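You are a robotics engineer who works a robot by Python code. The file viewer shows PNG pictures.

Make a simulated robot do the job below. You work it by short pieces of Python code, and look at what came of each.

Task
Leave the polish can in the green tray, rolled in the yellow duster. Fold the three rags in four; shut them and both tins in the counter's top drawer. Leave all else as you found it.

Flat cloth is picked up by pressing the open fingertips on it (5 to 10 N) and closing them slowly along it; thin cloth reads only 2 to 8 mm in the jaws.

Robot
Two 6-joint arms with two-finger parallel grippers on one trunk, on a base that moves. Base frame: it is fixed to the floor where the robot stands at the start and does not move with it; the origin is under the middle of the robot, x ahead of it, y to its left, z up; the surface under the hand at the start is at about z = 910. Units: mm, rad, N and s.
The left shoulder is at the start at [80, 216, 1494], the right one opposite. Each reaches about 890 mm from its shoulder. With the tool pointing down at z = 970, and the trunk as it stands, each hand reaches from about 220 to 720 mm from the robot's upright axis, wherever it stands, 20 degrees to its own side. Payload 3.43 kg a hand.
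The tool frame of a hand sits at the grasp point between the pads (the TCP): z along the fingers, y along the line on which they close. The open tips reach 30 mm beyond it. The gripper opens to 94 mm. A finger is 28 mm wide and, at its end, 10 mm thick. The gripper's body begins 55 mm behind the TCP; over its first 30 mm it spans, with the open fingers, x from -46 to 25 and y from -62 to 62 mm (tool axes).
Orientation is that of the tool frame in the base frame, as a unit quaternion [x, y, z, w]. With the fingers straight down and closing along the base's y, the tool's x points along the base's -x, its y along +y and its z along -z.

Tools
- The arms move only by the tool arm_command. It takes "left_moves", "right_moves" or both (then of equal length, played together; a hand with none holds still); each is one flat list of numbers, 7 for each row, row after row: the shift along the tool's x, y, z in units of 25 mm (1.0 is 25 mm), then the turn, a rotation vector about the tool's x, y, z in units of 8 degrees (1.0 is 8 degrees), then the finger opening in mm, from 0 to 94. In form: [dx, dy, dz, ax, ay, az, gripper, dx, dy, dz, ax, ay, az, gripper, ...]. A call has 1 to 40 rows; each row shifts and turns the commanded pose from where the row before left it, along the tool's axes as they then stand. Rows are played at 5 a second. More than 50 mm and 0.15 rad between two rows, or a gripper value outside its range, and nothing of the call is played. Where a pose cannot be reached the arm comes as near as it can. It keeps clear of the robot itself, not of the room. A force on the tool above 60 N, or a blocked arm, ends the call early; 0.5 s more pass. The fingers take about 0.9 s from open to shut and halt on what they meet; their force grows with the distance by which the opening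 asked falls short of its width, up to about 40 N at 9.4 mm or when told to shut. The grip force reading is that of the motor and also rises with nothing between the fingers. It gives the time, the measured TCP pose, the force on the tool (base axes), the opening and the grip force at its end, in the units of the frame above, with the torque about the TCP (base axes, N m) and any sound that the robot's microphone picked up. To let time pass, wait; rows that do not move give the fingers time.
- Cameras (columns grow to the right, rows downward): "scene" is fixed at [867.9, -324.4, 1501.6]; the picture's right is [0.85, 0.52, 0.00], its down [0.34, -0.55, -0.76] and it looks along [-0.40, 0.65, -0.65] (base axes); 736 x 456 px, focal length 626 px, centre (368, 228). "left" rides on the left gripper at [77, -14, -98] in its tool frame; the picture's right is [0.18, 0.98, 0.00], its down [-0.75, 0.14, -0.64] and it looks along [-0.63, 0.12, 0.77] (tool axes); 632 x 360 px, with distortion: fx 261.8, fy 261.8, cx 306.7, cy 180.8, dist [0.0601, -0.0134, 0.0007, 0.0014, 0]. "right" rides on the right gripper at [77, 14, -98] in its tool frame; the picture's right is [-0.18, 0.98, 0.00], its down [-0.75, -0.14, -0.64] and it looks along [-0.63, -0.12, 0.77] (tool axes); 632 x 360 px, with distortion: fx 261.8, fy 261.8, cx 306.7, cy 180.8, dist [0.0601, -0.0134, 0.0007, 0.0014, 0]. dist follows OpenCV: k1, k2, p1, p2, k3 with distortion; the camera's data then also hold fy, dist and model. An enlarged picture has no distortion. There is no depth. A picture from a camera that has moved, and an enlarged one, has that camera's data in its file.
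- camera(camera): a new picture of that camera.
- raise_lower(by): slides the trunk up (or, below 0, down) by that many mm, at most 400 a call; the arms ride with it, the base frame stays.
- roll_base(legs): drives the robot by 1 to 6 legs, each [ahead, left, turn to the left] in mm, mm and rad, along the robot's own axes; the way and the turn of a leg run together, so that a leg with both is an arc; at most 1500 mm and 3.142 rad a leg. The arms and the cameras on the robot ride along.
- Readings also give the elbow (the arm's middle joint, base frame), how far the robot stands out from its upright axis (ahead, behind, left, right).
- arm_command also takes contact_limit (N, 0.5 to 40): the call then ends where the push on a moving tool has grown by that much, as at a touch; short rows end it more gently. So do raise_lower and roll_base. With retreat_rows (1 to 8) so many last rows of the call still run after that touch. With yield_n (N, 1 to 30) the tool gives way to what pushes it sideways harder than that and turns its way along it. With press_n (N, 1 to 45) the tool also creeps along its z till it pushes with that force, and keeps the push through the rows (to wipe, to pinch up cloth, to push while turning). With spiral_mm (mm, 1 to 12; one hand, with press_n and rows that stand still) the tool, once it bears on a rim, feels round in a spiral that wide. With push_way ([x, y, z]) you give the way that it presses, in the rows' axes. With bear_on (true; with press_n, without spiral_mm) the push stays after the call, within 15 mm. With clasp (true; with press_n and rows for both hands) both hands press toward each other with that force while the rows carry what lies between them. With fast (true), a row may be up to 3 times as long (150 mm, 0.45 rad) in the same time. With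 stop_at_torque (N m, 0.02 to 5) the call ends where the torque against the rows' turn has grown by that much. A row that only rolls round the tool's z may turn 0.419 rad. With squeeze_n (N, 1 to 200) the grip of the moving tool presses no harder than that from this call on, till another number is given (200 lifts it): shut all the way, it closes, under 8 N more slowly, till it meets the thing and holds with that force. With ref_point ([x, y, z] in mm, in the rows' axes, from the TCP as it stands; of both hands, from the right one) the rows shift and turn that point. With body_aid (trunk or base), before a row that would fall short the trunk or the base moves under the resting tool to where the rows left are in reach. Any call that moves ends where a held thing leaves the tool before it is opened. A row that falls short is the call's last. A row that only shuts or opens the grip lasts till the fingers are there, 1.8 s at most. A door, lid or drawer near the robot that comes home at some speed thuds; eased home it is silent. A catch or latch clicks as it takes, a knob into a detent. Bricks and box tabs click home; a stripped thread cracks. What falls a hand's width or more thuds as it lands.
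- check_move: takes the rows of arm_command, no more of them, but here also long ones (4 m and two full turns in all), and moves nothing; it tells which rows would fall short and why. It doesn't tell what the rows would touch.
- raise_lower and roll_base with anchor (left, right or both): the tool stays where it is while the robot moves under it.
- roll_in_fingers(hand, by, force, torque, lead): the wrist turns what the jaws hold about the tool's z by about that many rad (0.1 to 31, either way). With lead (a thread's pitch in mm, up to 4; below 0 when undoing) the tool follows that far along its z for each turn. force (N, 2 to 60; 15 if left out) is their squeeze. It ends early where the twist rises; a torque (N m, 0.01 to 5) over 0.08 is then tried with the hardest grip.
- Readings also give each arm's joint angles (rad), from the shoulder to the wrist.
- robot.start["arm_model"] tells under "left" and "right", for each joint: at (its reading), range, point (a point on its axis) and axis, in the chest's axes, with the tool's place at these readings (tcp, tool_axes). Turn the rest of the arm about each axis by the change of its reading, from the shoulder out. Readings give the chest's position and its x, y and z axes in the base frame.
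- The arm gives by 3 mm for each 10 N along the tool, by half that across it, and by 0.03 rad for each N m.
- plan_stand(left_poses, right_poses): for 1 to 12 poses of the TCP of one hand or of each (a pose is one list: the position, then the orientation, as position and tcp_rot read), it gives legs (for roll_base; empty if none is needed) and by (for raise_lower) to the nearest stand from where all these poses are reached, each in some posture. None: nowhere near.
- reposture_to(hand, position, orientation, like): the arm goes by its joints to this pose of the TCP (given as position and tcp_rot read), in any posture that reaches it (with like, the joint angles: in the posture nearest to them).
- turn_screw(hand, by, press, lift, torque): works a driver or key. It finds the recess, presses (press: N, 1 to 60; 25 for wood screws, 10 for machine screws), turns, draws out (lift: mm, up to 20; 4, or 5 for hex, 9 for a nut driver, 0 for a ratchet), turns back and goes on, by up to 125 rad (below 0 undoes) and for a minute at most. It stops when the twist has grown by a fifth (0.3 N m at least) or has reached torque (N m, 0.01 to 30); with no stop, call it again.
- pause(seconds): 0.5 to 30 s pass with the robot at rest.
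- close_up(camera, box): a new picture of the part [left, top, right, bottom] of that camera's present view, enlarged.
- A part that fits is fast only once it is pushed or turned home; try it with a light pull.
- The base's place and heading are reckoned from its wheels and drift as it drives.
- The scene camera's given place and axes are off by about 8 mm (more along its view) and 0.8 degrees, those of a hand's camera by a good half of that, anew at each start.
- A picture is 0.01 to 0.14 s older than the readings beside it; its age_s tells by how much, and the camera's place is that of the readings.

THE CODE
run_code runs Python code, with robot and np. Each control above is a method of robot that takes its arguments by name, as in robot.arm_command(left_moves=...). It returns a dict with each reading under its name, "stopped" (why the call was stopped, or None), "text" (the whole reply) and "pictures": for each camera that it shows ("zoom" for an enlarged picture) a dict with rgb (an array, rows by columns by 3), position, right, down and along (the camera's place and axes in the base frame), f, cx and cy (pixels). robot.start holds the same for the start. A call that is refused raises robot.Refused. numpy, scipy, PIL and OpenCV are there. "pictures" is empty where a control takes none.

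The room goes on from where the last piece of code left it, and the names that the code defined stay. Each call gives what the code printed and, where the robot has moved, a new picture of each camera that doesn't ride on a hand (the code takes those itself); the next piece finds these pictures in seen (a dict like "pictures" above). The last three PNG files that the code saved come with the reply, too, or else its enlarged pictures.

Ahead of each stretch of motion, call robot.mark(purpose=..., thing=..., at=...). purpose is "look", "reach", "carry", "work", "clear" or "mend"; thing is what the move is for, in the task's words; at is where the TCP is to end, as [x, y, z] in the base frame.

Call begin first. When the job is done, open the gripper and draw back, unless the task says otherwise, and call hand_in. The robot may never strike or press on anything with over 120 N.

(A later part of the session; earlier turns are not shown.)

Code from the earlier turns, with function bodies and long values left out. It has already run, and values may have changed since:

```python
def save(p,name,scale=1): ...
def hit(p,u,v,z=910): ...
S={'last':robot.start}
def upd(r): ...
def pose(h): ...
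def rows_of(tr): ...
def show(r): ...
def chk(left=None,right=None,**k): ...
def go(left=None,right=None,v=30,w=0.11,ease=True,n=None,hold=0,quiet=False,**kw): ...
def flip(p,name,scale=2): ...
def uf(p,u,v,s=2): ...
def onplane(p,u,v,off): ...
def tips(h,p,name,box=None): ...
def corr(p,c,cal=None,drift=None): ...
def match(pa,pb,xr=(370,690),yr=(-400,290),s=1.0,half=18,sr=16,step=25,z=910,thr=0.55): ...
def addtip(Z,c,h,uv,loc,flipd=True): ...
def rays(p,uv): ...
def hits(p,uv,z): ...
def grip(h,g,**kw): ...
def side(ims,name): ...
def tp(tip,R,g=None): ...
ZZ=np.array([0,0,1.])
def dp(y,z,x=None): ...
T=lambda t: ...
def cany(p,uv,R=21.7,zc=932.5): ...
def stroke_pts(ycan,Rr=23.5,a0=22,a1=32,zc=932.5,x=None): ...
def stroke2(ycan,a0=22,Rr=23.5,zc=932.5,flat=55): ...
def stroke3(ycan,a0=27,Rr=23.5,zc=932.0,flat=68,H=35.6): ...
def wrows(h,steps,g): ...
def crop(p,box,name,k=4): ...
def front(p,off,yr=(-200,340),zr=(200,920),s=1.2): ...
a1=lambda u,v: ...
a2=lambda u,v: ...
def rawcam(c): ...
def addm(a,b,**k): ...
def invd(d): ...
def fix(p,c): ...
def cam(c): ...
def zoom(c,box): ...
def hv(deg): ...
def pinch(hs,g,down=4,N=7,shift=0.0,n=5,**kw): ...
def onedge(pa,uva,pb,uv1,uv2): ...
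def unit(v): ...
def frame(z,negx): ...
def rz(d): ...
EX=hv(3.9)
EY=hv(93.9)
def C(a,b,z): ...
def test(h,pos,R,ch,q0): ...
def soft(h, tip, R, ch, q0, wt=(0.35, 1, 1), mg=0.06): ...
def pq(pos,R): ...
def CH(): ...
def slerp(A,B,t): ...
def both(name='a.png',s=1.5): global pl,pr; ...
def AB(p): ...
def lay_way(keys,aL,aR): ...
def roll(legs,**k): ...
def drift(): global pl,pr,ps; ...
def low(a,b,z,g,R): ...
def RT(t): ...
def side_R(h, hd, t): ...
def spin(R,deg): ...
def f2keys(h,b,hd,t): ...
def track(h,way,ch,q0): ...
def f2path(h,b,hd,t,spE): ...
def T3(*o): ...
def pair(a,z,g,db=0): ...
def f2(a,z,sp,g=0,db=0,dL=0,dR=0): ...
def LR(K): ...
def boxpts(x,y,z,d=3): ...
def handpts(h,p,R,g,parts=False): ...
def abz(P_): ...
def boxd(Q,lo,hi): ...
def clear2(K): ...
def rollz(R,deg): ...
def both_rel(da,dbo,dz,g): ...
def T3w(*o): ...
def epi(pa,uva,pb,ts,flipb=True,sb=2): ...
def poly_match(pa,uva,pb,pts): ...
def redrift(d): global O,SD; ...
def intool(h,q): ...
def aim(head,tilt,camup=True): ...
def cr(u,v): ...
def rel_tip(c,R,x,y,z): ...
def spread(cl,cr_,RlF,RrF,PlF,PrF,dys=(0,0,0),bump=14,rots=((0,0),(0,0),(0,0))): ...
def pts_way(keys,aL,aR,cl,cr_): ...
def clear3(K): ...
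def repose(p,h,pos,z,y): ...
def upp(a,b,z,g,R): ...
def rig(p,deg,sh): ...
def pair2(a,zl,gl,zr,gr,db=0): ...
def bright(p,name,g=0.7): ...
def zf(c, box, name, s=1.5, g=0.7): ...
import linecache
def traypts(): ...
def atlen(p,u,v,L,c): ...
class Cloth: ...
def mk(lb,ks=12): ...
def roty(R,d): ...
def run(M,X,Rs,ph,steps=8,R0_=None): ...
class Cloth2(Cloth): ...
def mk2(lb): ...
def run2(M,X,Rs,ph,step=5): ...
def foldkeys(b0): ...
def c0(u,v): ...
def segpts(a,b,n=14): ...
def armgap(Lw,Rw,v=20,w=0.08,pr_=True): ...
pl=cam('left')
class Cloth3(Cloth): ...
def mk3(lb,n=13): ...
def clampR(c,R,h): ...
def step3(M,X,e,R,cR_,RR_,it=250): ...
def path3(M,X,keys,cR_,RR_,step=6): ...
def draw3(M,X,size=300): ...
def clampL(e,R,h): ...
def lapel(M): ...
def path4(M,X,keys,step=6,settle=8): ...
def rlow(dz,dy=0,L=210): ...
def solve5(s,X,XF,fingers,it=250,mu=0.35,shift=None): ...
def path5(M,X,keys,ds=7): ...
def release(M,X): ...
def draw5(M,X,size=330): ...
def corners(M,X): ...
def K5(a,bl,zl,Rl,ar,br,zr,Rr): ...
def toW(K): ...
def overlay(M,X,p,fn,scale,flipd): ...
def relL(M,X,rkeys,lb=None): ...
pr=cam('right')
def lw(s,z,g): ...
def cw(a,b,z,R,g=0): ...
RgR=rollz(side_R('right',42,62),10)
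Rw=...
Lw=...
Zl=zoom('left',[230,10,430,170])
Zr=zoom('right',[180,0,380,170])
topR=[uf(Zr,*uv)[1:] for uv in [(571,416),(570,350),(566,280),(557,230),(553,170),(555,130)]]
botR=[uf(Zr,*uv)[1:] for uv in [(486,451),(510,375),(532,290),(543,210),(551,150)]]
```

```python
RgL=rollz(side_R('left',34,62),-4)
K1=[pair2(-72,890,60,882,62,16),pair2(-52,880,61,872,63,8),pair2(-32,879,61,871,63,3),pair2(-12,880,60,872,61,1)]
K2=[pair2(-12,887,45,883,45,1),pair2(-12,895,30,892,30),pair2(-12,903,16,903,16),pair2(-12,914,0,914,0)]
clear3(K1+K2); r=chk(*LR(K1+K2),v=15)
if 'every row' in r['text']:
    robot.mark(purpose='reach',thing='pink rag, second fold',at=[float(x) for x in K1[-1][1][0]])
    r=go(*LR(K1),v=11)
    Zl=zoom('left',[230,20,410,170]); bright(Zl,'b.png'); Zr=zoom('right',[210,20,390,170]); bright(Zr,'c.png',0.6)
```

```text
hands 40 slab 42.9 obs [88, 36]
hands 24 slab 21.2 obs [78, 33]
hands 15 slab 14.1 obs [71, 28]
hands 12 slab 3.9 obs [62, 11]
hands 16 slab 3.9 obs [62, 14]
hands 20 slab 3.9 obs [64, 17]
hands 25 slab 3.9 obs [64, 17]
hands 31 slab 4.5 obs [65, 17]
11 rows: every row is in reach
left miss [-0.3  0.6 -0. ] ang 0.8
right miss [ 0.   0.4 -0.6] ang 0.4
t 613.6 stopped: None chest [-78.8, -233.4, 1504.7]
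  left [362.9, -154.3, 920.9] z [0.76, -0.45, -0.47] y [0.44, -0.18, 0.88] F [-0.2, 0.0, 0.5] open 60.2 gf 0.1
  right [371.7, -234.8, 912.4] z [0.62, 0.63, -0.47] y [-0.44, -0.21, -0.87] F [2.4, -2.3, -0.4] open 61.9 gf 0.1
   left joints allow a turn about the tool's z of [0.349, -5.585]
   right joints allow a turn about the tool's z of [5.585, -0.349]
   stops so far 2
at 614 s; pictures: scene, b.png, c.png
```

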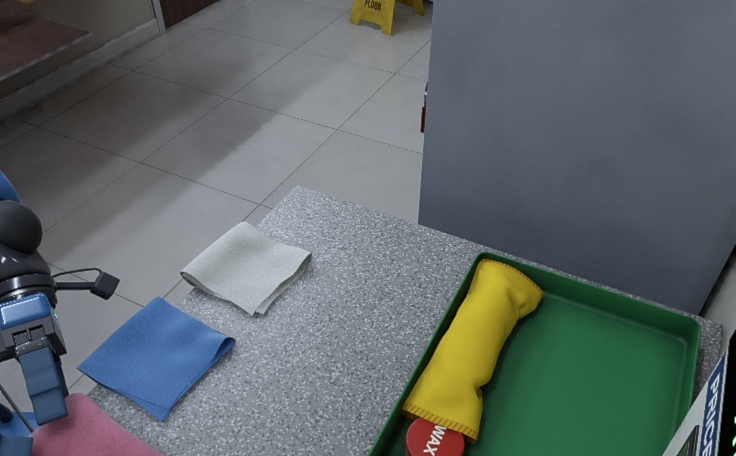

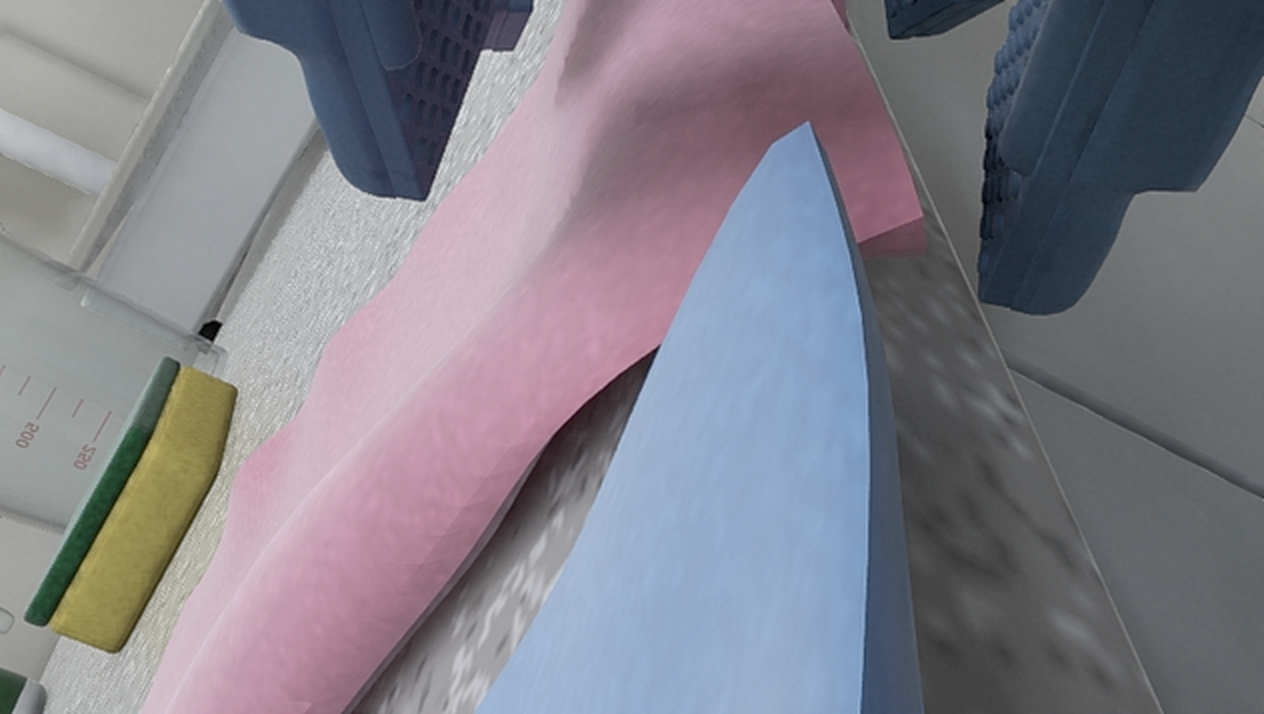

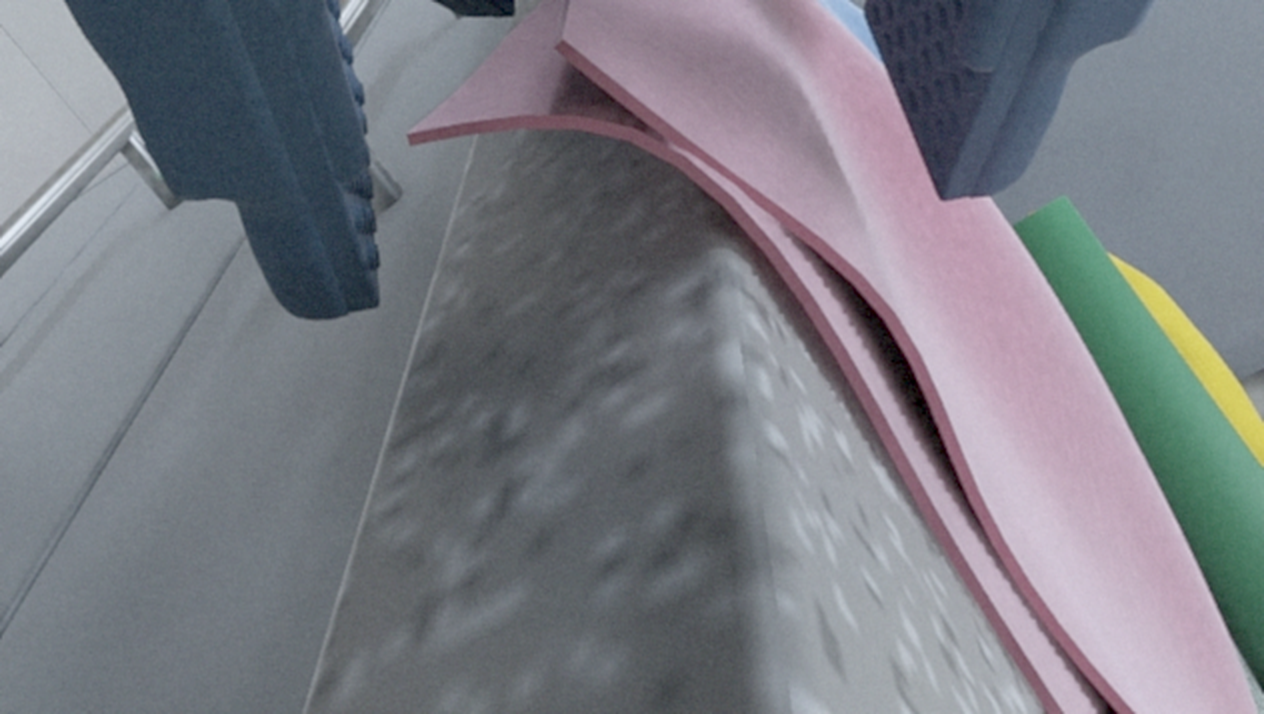

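```python
r=go(*LR(K2),n=9,ease=False,hold=3)
Zl=zoom('left',[230,20,410,170]); bright(Zl,'b.png'); Zr=zoom('right',[210,20,390,170]); bright(Zr,'c.png',0.6)
```

```text
left miss [ 0.7 -1.4  2.5] ang 1.1
right miss [-0.1  0.3  0.5] ang 0.4
t 616.0 stopped: None chest [-79.2, -233.5, 1504.7]
  left [350.8, -152.0, 931.0] z [0.77, -0.44, -0.46] y [0.43, -0.17, 0.89] F [1.5, -1.4, 6.8] open 3.1 gf 30.9
  right [357.9, -240.3, 929.0] z [0.61, 0.63, -0.48] y [-0.45, -0.22, -0.87] F [4.5, -0.4, -1.9] open 5.4 gf 35.0
   left_mean force [1.54, -1.94, 7.28]
   right_mean force [3.7, -0.21, -1.68]
   left joints allow a turn about the tool's z of [0.524, -5.585]
   right joints allow a turn about the tool's z of [5.585, -0.349]
   stops so far 2
at 617 s; pictures: scene, b.png, c.png
```

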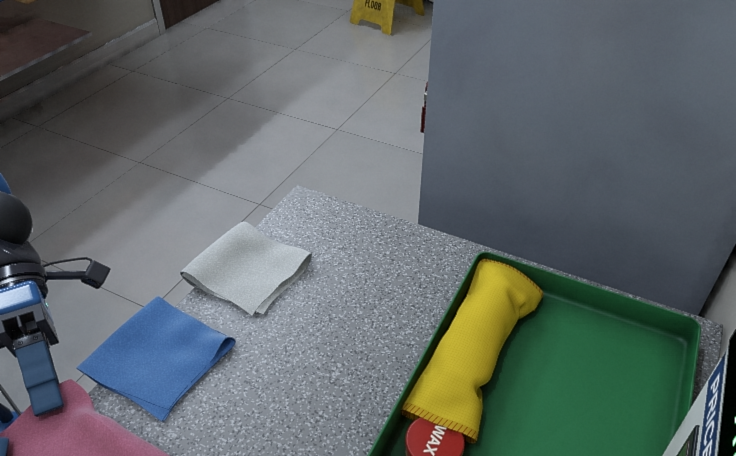

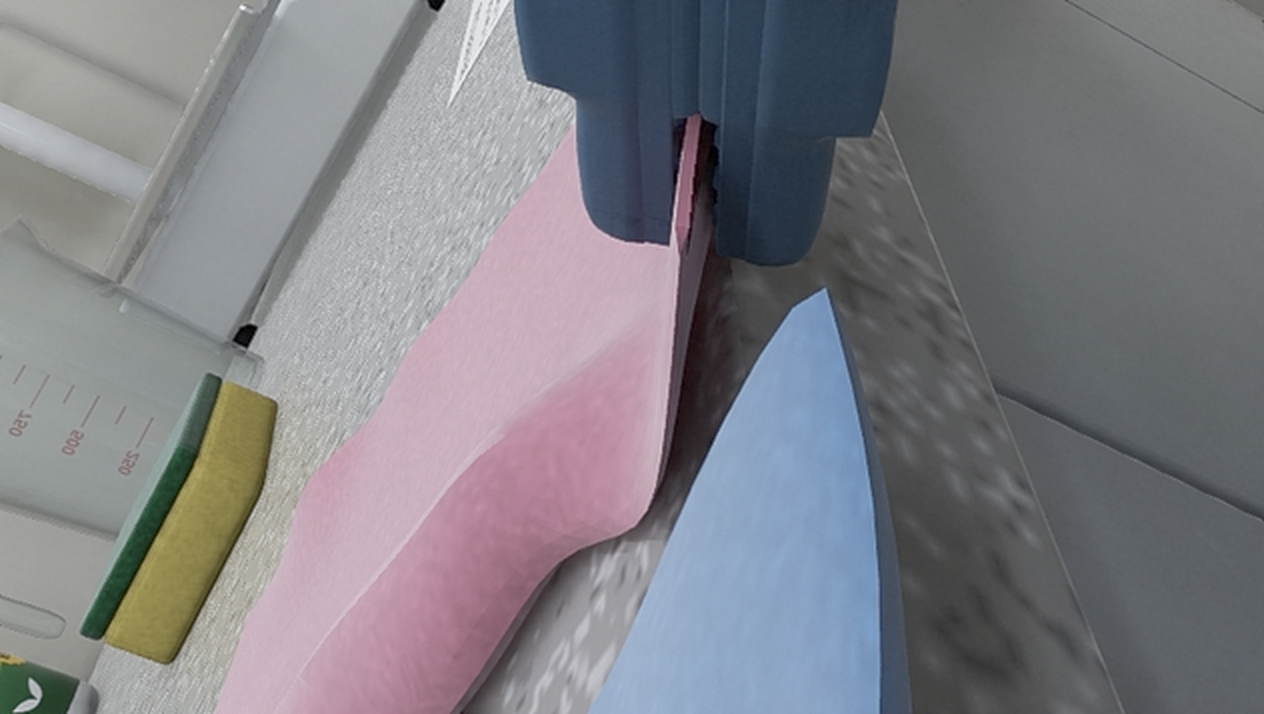

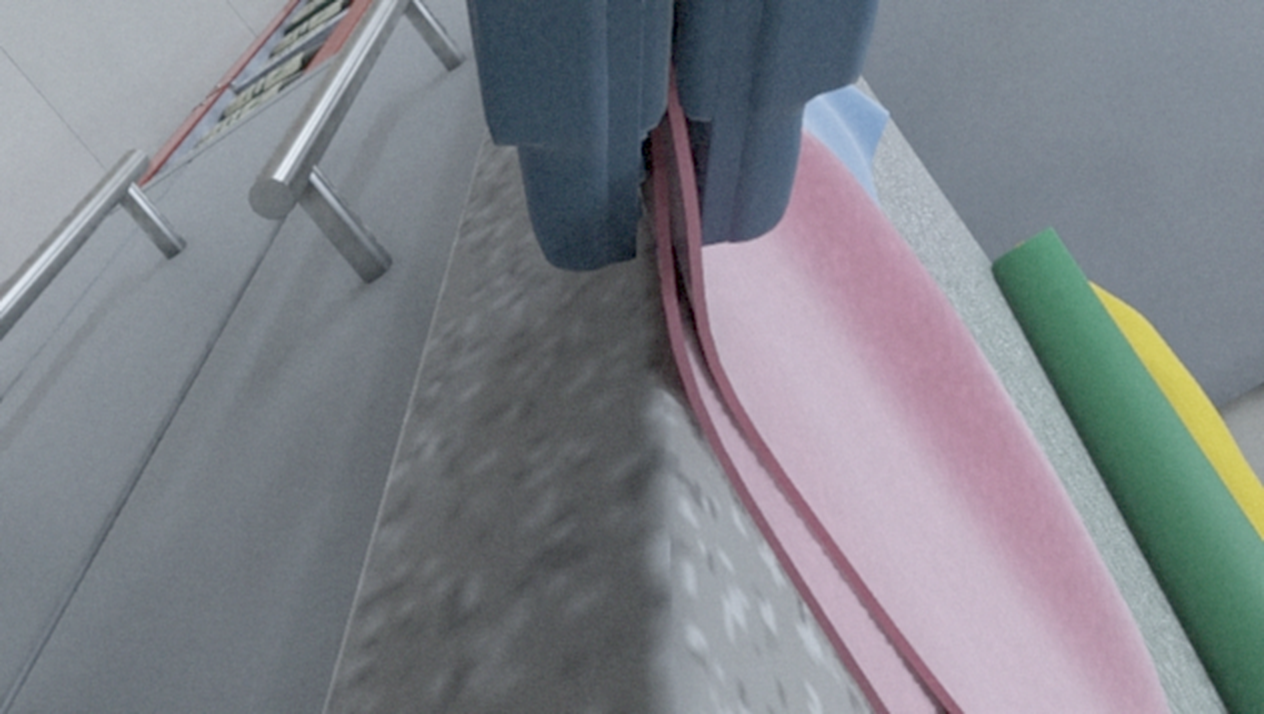

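```python
r=upd(robot.pause(seconds=0.6)); show(r)
Zr=zoom('right',[255,100,335,190]); bright(Zr,'c.png',0.5)
Zl=zoom('left',[270,100,350,190]); bright(Zl,'b.png',0.6)
```

```text
t 617.9 stopped: None chest [-79.5, -233.7, 1504.7]
  left [350.6, -151.7, 931.0] z [0.77, -0.44, -0.46] y [0.43, -0.18, 0.89] F [1.6, -0.6, 6.7] open 3.1 gf 31.5
  right [357.7, -240.7, 929.2] z [0.61, 0.63, -0.47] y [-0.45, -0.21, -0.87] F [5.0, -1.2, -1.0] open 4.9 gf 33.8
   left_mean force [1.56, -0.65, 6.7]
   right_mean force [5.0, -1.14, -1.11]
   stops so far 2
at 619 s; pictures: scene, c.png, b.png
```

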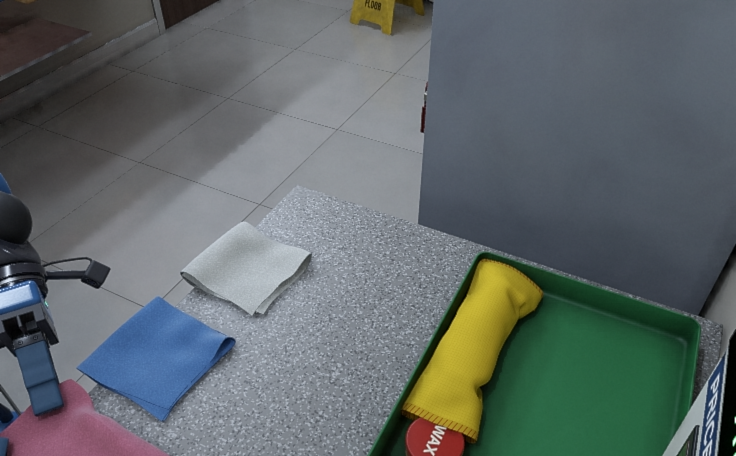

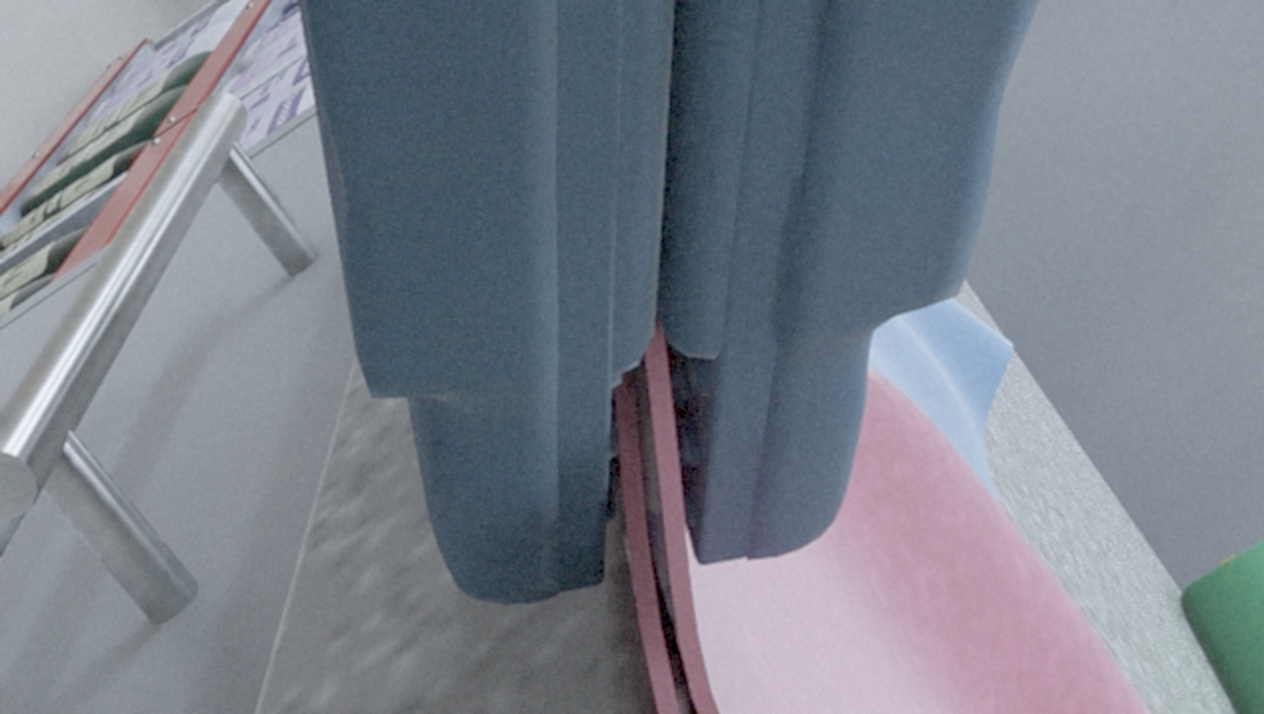

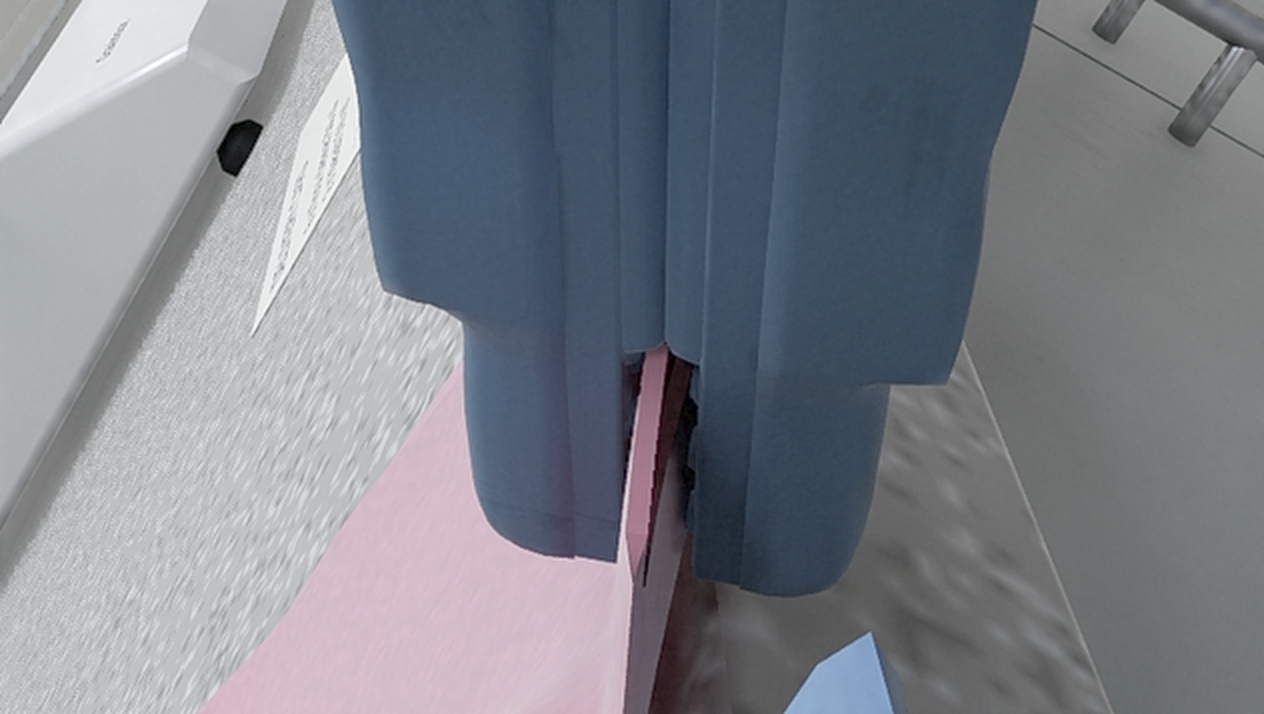

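```python
pR,RR=pose('right')
robot.mark(purpose='mend',thing='pink rag, grip on both layers',at=[float(x) for x in pR-5*RR[:,2]])
r=go(right=[(pR+0.5*ZZ,RR,14)],n=3,ease=False,quiet=True)
r=go(right=[(pR-5*RR[:,2]+1.5*RR[:,0],RR,14),(pR-5.5*RR[:,2]+1.5*RR[:,0],RR,0)],n=4,ease=False,hold=3)
Zr=zoom('right',[255,100,335,190]); bright(Zr,'c.png',0.5)
```

```text
right miss [-0.3 -0.2  0.3] ang 0.1
t 622.3 stopped: None chest [-79.5, -233.6, 1504.7]
  left [350.5, -151.7, 931.0] z [0.77, -0.44, -0.46] y [0.43, -0.18, 0.89] F [1.3, -0.5, 6.7] open 3.1 gf 31.7
  right [355.0, -245.5, 931.9] z [0.61, 0.63, -0.47] y [-0.45, -0.21, -0.87] F [3.0, -0.8, -2.3] open 2.7 gf 40.1
   left_mean force [1.34, -0.42, 6.68]
   right_mean force [3.14, -0.8, -2.36]
   right joints allow a turn about the tool's z of [5.585, -0.349]
   stops so far 2
at 622 s; pictures: scene, c.png
```

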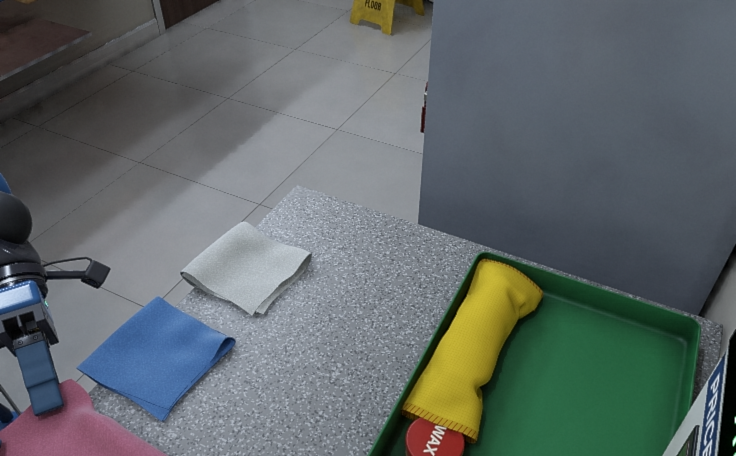

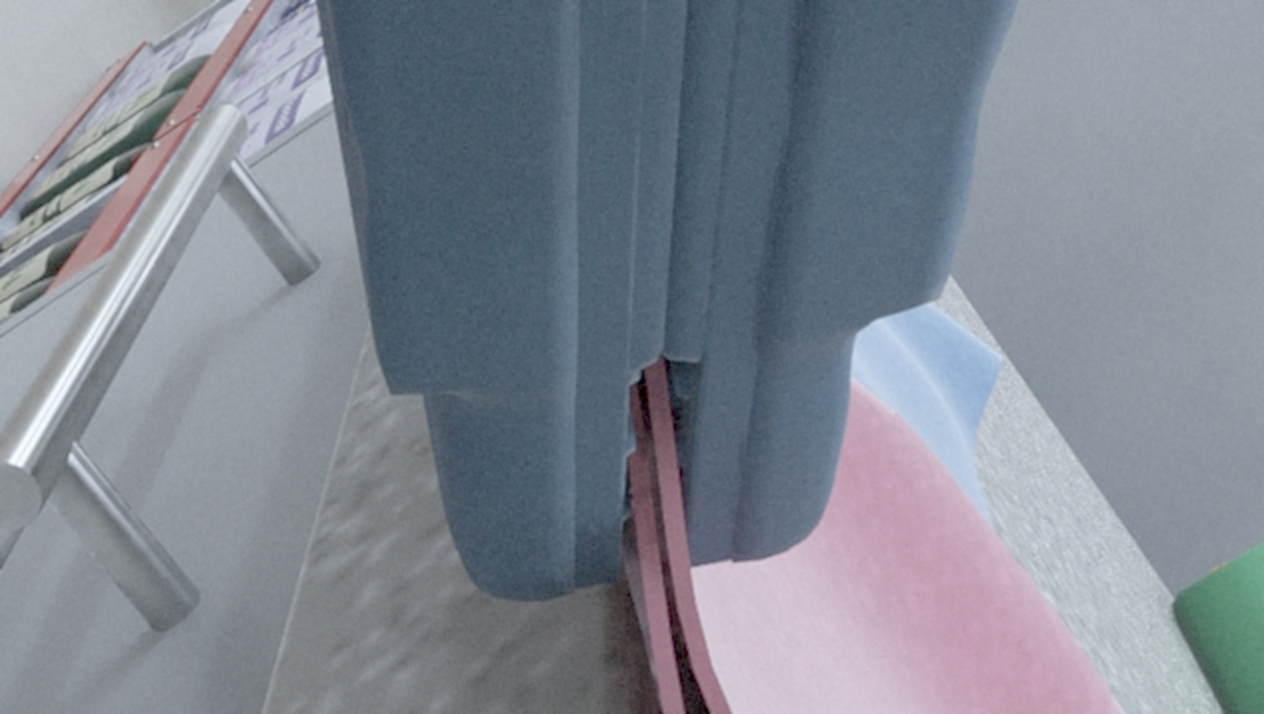

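```python
pL,RL=pose('left'); pR,RR=pose('right'); tL=AB(pL+30*RL[:,2]); tR=AB(pR+30*RR[:,2]); print(tL,tR)
bL,bR=tL[1],tR[1]; dR=tR[0]-tL[0]
K=[f2(-28,958,15,dR=dR),f2(-78,1000,28,dR=dR)]
r=chk(*LR(K),v=14,w=0.08); clear3(K)
if 'every row' in r['text']:
    robot.mark(purpose='work',thing='pink rag, second fold',at=[float(x) for x in K[-1][1][0]])
    r=go(*LR(K),v=14,w=0.08)
    both(); Zs=zoom('scene',[0,300,220,456]); save(Zs,'b.png',1.5)
```

```text
[ -11.1 -168.1  917.3] [ -15.6 -229.6  917.7]
10 rows: every row is in reach
hands 35 slab 46.8 obs [87, 39]
hands 35 slab 111.6 obs [142, 85]
left miss [ 0.4  0.8 -2. ] ang 0.7
right miss [ 0.9 -0.2  1.2] ang 0.2
t 624.8 stopped: None chest [-79.2, -233.4, 1504.7]
  left [293.6, -154.7, 1020.7] z [0.45, -0.46, -0.76] y [0.81, -0.15, 0.57] F [1.2, -1.2, 0.2] open 2.9 gf 30.9
  right [298.1, -249.7, 1022.9] z [0.32, 0.62, -0.72] y [-0.8, -0.23, -0.55] F [2.3, -0.4, -1.4] open 2.7 gf 39.7
   left joints allow a turn about the tool's z of [1.222, -4.712]
   right joints allow a turn about the tool's z of [4.712, -1.222]
   stops so far 2
at 625 s; pictures: scene, a.png, b.png
```

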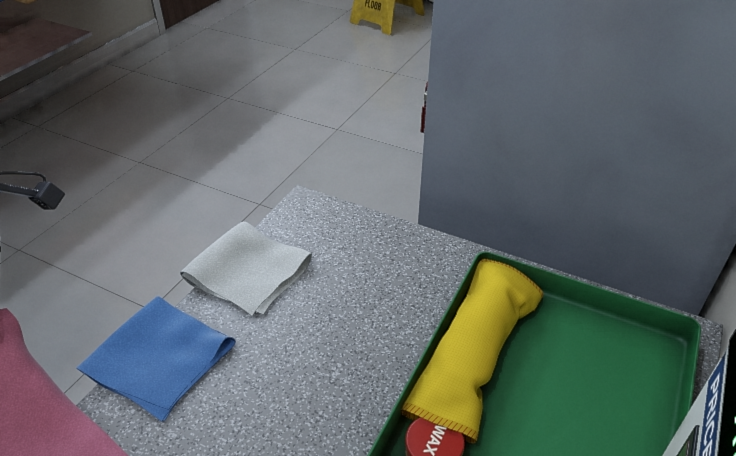

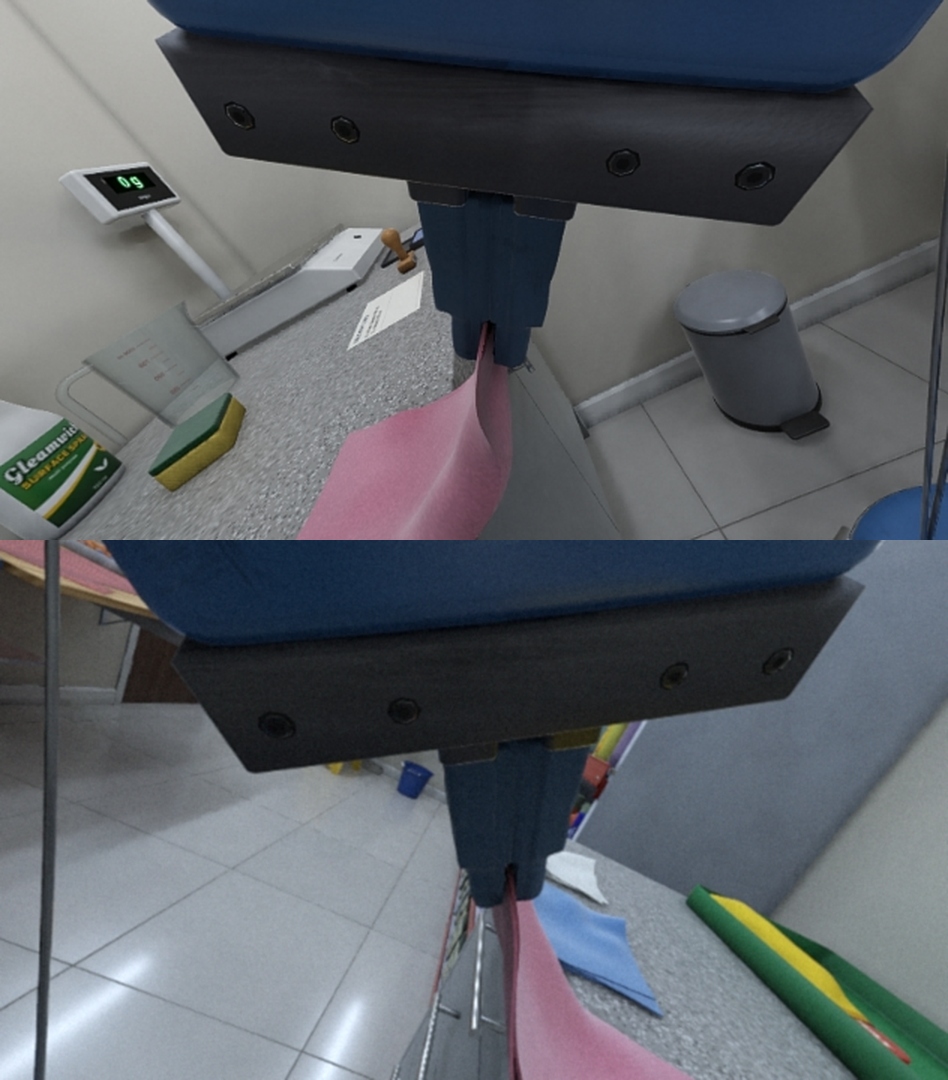

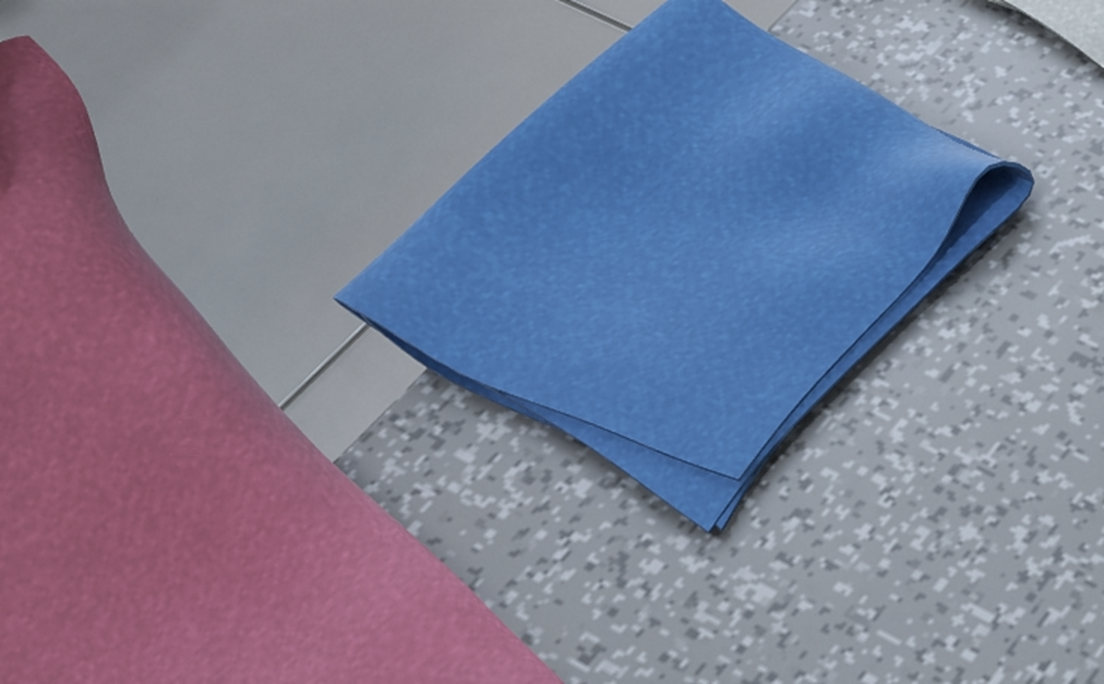

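```python
Zl=zf('left',(260,380,520,540),'b.png')
for nm,uv,z in (('far corner',(349,431),915),('far edge',(320,492),916),('far edge',(297,537),917),('side',(400,412),915)): print(nm,AB(hit(*uf(pl,*uv,1.5),z)))
print('crease side',[AB(hit(Zs,u/1.5,v/1.5,z)).tolist() for u,v,z in ((565,682,920),(450,570,920),(350,475,920))],[AB(hit(*uf(pr,u,v-540,1.5),922)).tolist() for u,v in ((660,1078),(600,1022))])
print('held corner L',AB(onedge(Zs,(28/1.5,37/1.5),pl,uf(pl,476,400,1.5)[1:],uf(pl,480,425,1.5)[1:])))
```

```text
far corner [  92.5 -289.7  915. ]
far edge [  95.8 -237.3  916. ]
far edge [  98.4 -208.6  917. ]
side [  43.2 -280.   915. ]
crease side [[101.4, -167.8, 920.0], [56.8, -159.0, 920.0], [16.0, -151.3, 920.0]] [[53.8, -195.1, 922.0], [23.9, -173.3, 922.0]]
held corner L [ -74.9 -130.2 1010.9]
at 625 s; pictures: b.png
```

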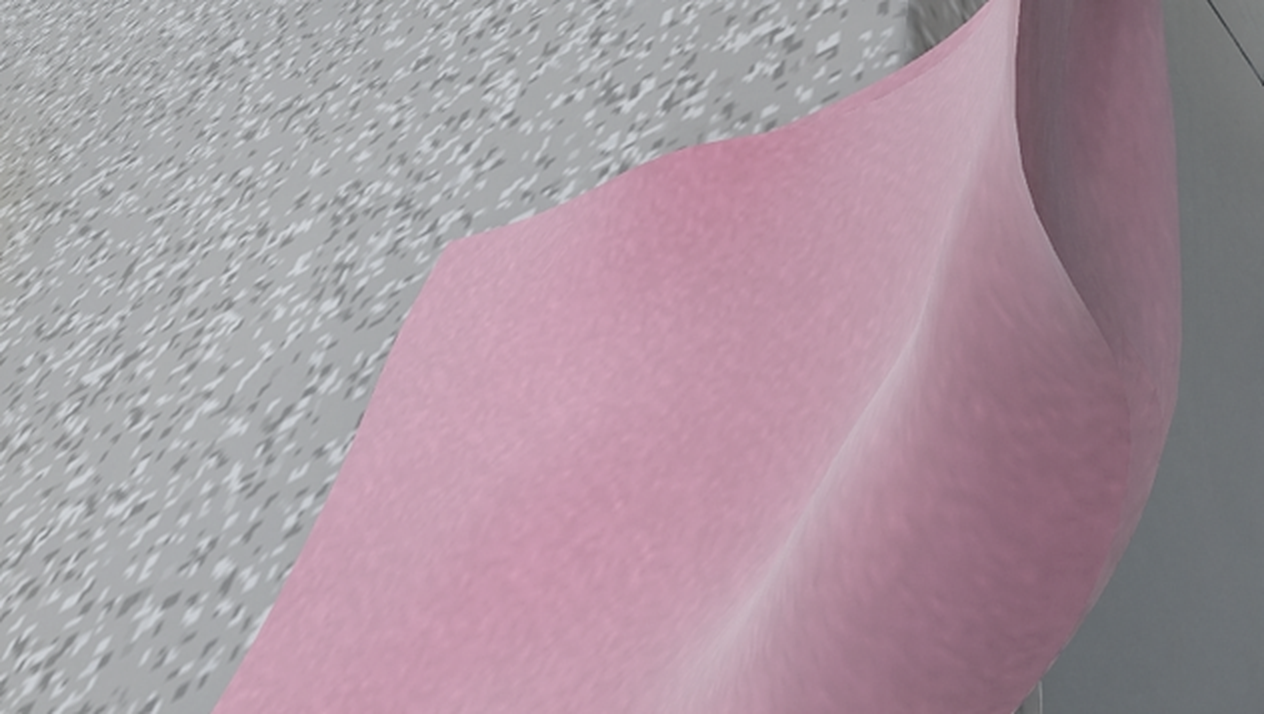

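```python
bm=(bL+bR)/2; hb=(bL-bR)/2
def f3(a,b,z,sp,yw,g=0):
    c=C(a,b,z); Y=rz(yw)
    return tp(c+Y@(hb*EY-dR/2*EX*np.cos(np.radians(sp*2.2))),Y@spin(RgL,sp),g),tp(c+Y@(-hb*EY+dR/2*EX*np.cos(np.radians(sp*2.2))),Y@spin(RgR,sp),g)
K5_=[f3(-56,bm-3,1003,36,-2),f3(-25,bm-8,1004,45,-4),f3(14,bm-13,997,56,-6),f3(48,bm-18,971,66,-8),f3(63,bm-21,950,72,-8),f3(72,bm-22,934,76,-8)]
r=chk(*LR(K5_),v=13,w=0.07); clear3(K5_); g_=armgap(*LR(K5_))
if 'every row' in r['text'] and min(g_)>115:
    robot.mark(purpose='work',thing='pink rag, second fold',at=[float(x) for x in K5_[-1][1][0]])
    r=go(*LR(K5_),v=13,w=0.07)
    both()
```

```text
18 rows: every row is in reach
hands 35 slab 100.5 obs [132, 78]
hands 35 slab 89.1 obs [129, 78]
hands 35 slab 77.8 obs [128, 76]
hands 35 slab 51.8 obs [113, 63]
hands 35 slab 29.7 obs [102, 55]
hands 35 slab 13.0 obs [94, 47]
gap [171, 171, 170, 170, 170, 170, 170, 170, 170, 170, 170, 170, 170, 170]
left miss [-0.1 -0.8  0.8] ang 0.2
right miss [-0.2 -0.5 -0.9] ang 0.2
t 629.0 stopped: None chest [-79.0, -233.5, 1504.7]
  left [469.5, -167.6, 959.5] z [-0.31, -0.47, -0.82] y [0.94, -0.27, -0.2] F [1.9, 0.1, -1.0] open 3.1 gf 31.5
  right [467.6, -261.5, 955.6] z [-0.25, 0.61, -0.75] y [-0.97, -0.11, 0.23] F [-1.5, -1.9, 1.0] open 2.7 gf 40.2
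   left joints allow a turn about the tool's z of [1.222, -4.712]
   right joints allow a turn about the tool's z of [4.538, -1.396]
   stops so far 2
at 629 s; pictures: scene, a.png
```

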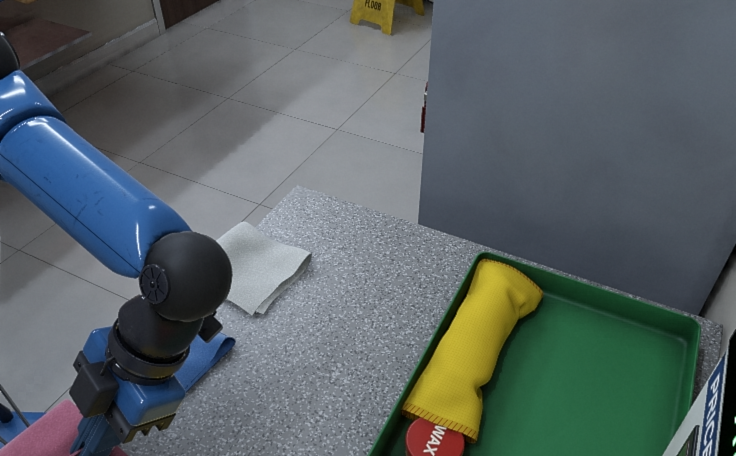

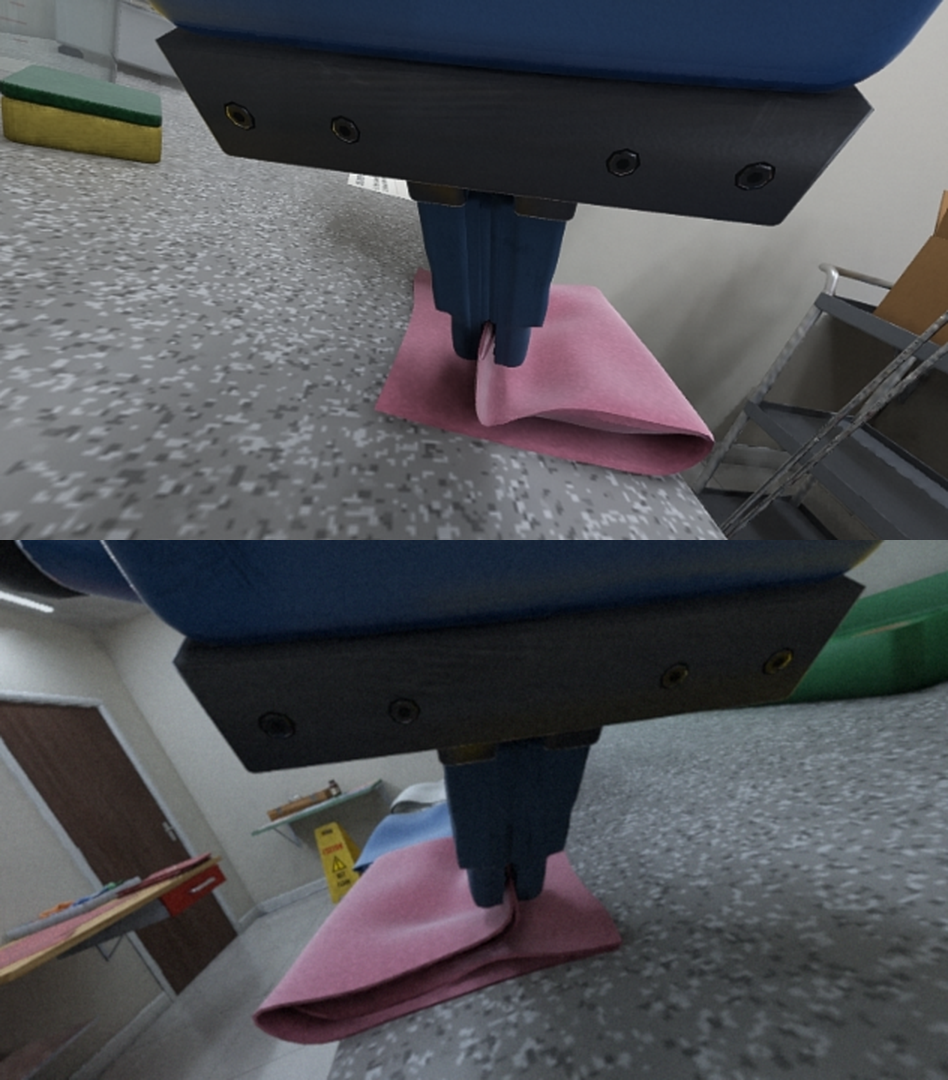

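```python
print('far L',AB(hit(*uf(pl,376,406,1.5),920)),'far R',AB(hit(*uf(pr,620,945-540,1.5),913)),T3(uf(pl,416,272,1.5),uf(pr,620,943-540,1.5)))
print('crease R',T3(uf(pl,598,289,1.5),uf(pr,254,1015-540,1.5)),'crease L',AB(hit(*uf(pl,714,440,1.5),922)))
print('top side R',AB(hit(*uf(pr,450,955-540,1.5),921)),'bot side',AB(hit(*uf(pr,480,992-540,1.5),912)))
print('top side L',AB(hit(*uf(pl,500,424,1.5),925)),'bot side',AB(hit(*uf(pl,500,442,1.5),914)))
pL,RL=pose('left'); pR,RR=pose('right'); print(AB(pL+30*RL[:,2]),AB(pR+30*RR[:,2]))
```

```text
far L [ 111.6 -160.7  920. ] far R [  94.2 -290.8  913. ] ([96.1, -287.3, 911.0], [0.8, 0.8])
crease R ([-17.0, -278.2, 930.4], [0.2, 0.2]) crease L [ -13.4 -163.   922. ]
top side R [  43.2 -273.6  921. ] bot side [  49.5 -284.9  912. ]
top side L [  76.1 -153.6  925. ] bot side [  71.4 -158.1  914. ]
[  74.  -190.9  934.8] [  69.7 -252.1  933.1]
at 629 s; pictures: none, as the robot has not moved
```

```python
r=go([(pL+6*EX-2*EY-1*ZZ,RL,0)],[(pR+6*EX-2*EY,RR,0)],n=2,ease=False,quiet=True)
pL,RL=pose('left'); pR,RR=pose('right')
K=[both_rel(3,0,2,36),both_rel(22,3,7,42),both_rel(36,20,34,42)]
r=chk(*LR(K),v=12); clear3(K)
robot.mark(purpose='clear',thing='pink rag',at=[float(x) for x in K[-1][1][0]])
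r=go(*LR(K[:1]),n=4,ease=False,quiet=True)
r=go(*LR(K[1:]),v=12)
both()
```

```text
7 rows: every row is in reach
hands 29 slab 10.5 obs [97, 47]
hands 33 slab 14.8 obs [98, 47]
hands 67 slab 41.8 obs [106, 48]
left miss [ 0.  -0.   0.4] ang 0.6
right miss [-0.4  0.1 -0.1] ang 0.1
t 633.8 stopped: None chest [-78.8, -233.3, 1504.7]
  left [510.2, -146.1, 992.5] z [-0.31, -0.48, -0.82] y [0.94, -0.26, -0.2] F [-0.1, -0.3, -2.4] open 42.0 gf 0.1
  right [510.9, -280.1, 990.1] z [-0.25, 0.61, -0.75] y [-0.97, -0.11, 0.23] F [-1.1, -2.3, -0.2] open 42.3 gf 0.1
   left joints allow a turn about the tool's z of [1.222, -4.712]
   right joints allow a turn about the tool's z of [4.538, -1.396]
   stops so far 2
at 634 s; pictures: scene, a.png
```

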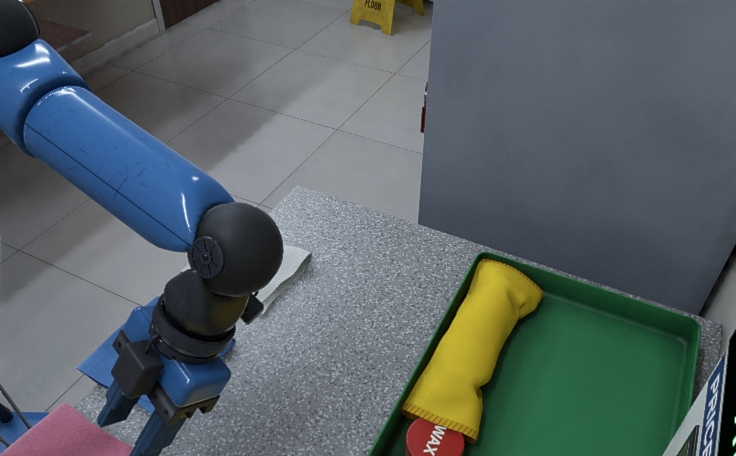

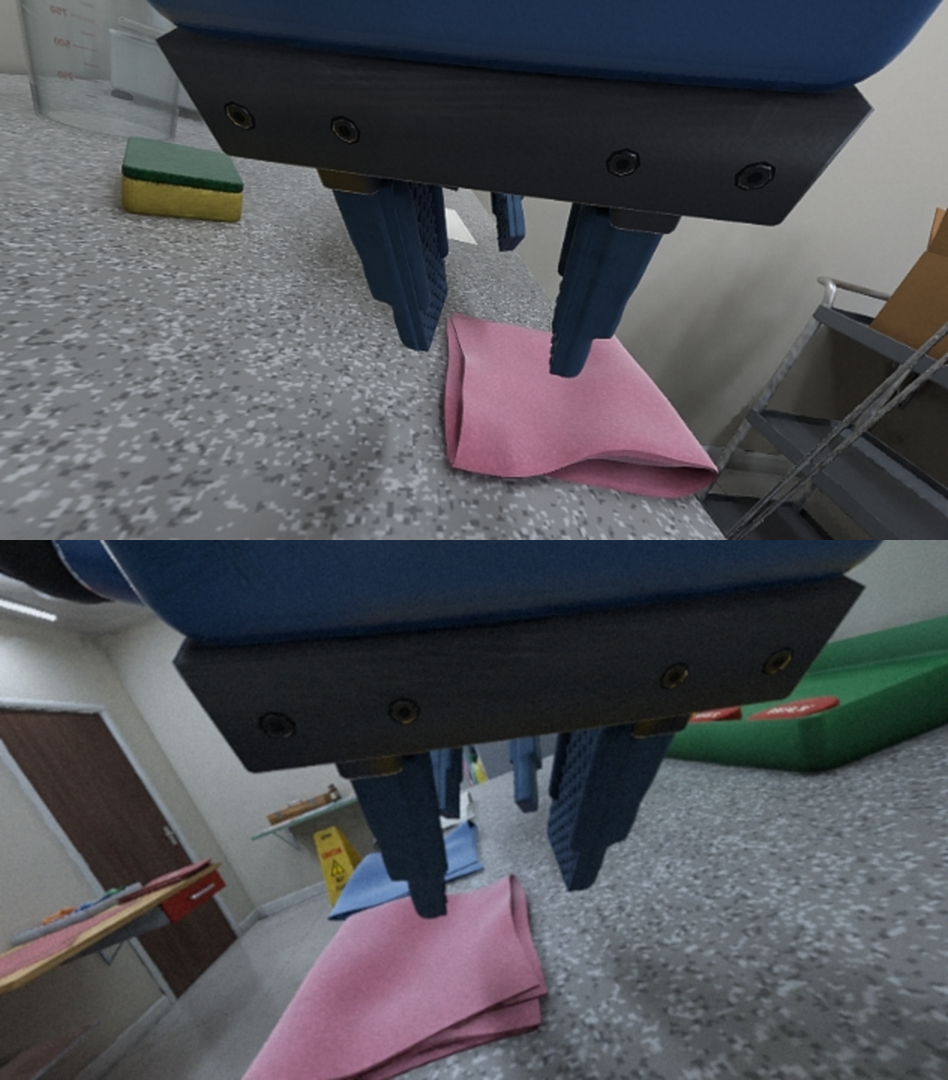

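```python
print({k:v for k,v in S['last'].items() if 'stand' in k or 'out' in k})
print('pink far L',T3(uf(pl,452,466,1.5),uf(pr,513,877-540,1.5)),'far R',T3(uf(pl,452,315,1.5),uf(pr,541,1027-540,1.5)))
print('crease L',[AB(hit(*uf(pl,719,472,1.5),z)).tolist() for z in (922,928)])
Zl=zf('left',(660,280,948,540),'a.png')
Zs=zoom('scene',[0,330,120,456]); save(Zs,'b.png',1.2)
print(S['last']['text'][:1500])
```

```text
{"left joints allow a turn about the tool's z of": [1.222, -4.712], "right joints allow a turn about the tool's z of": [4.538, -1.396], 'stands out': [700.0, 380.0, 380.0, 380.0]}
pink far L ([117.6, -159.6, 914.1], [0.7, 0.7]) far R ([104.7, -289.4, 910.8], [1.0, 1.0])
crease L [[-9.9, -163.9, 922.0], [-0.7, -157.7, 928.0]]
time: 633.8
left_position: [510.2, -146.1, 992.5]
left_tcp_rot: [0.743, 0.599, -0.283, 0.095]
left_wrist_force: [-0.1, -0.3, -2.4]
left_wrist_torque: [-0.15, -0.26, -0.29]
left_opening: 42.0
left_grip_force: 0.1
left_joint angles: [-0.061, 0.737, 0.0, 0.634, 0.522, -1.682, -1.756]
left_elbow: [270.0, -32.0, 1261.0]
right_position: [510.9, -280.1, 990.1]
right_tcp_rot: [0.671, -0.652, -0.324, -0.14]
right_wrist_force: [-1.1, -2.3, -0.2]
right_wrist_torque: [0.2, -0.13, -0.46]
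right_opening: 42.3
right_grip_force: 0.1
right_joint angles: [-0.07, 0.689, 0.0, 0.663, 0.679, -1.609, -1.587]
right_elbow: [261.0, -428.0, 1249.0]
left joints allow a turn about the tool's z of: [1.222, -4.712]
right joints allow a turn about the tool's z of: [4.538, -1.396]
trunk travel left (down, up): [-836.0, 4.0]
robot x, y, heading: [-80.8, -233.3, 0.005]
stands out: [700.0, 380.0, 380.0, 380.0]
chest position: [-78.8, -233.3, 1504.7]
chest axes: [[1.0, 0.0078, -0.0001], [-0.0078, 1.0, -0.0001], [0.0001, 0.0001, 1.0]]
stops so far: 2
at 634 s; pictures: a.png, b.png
```

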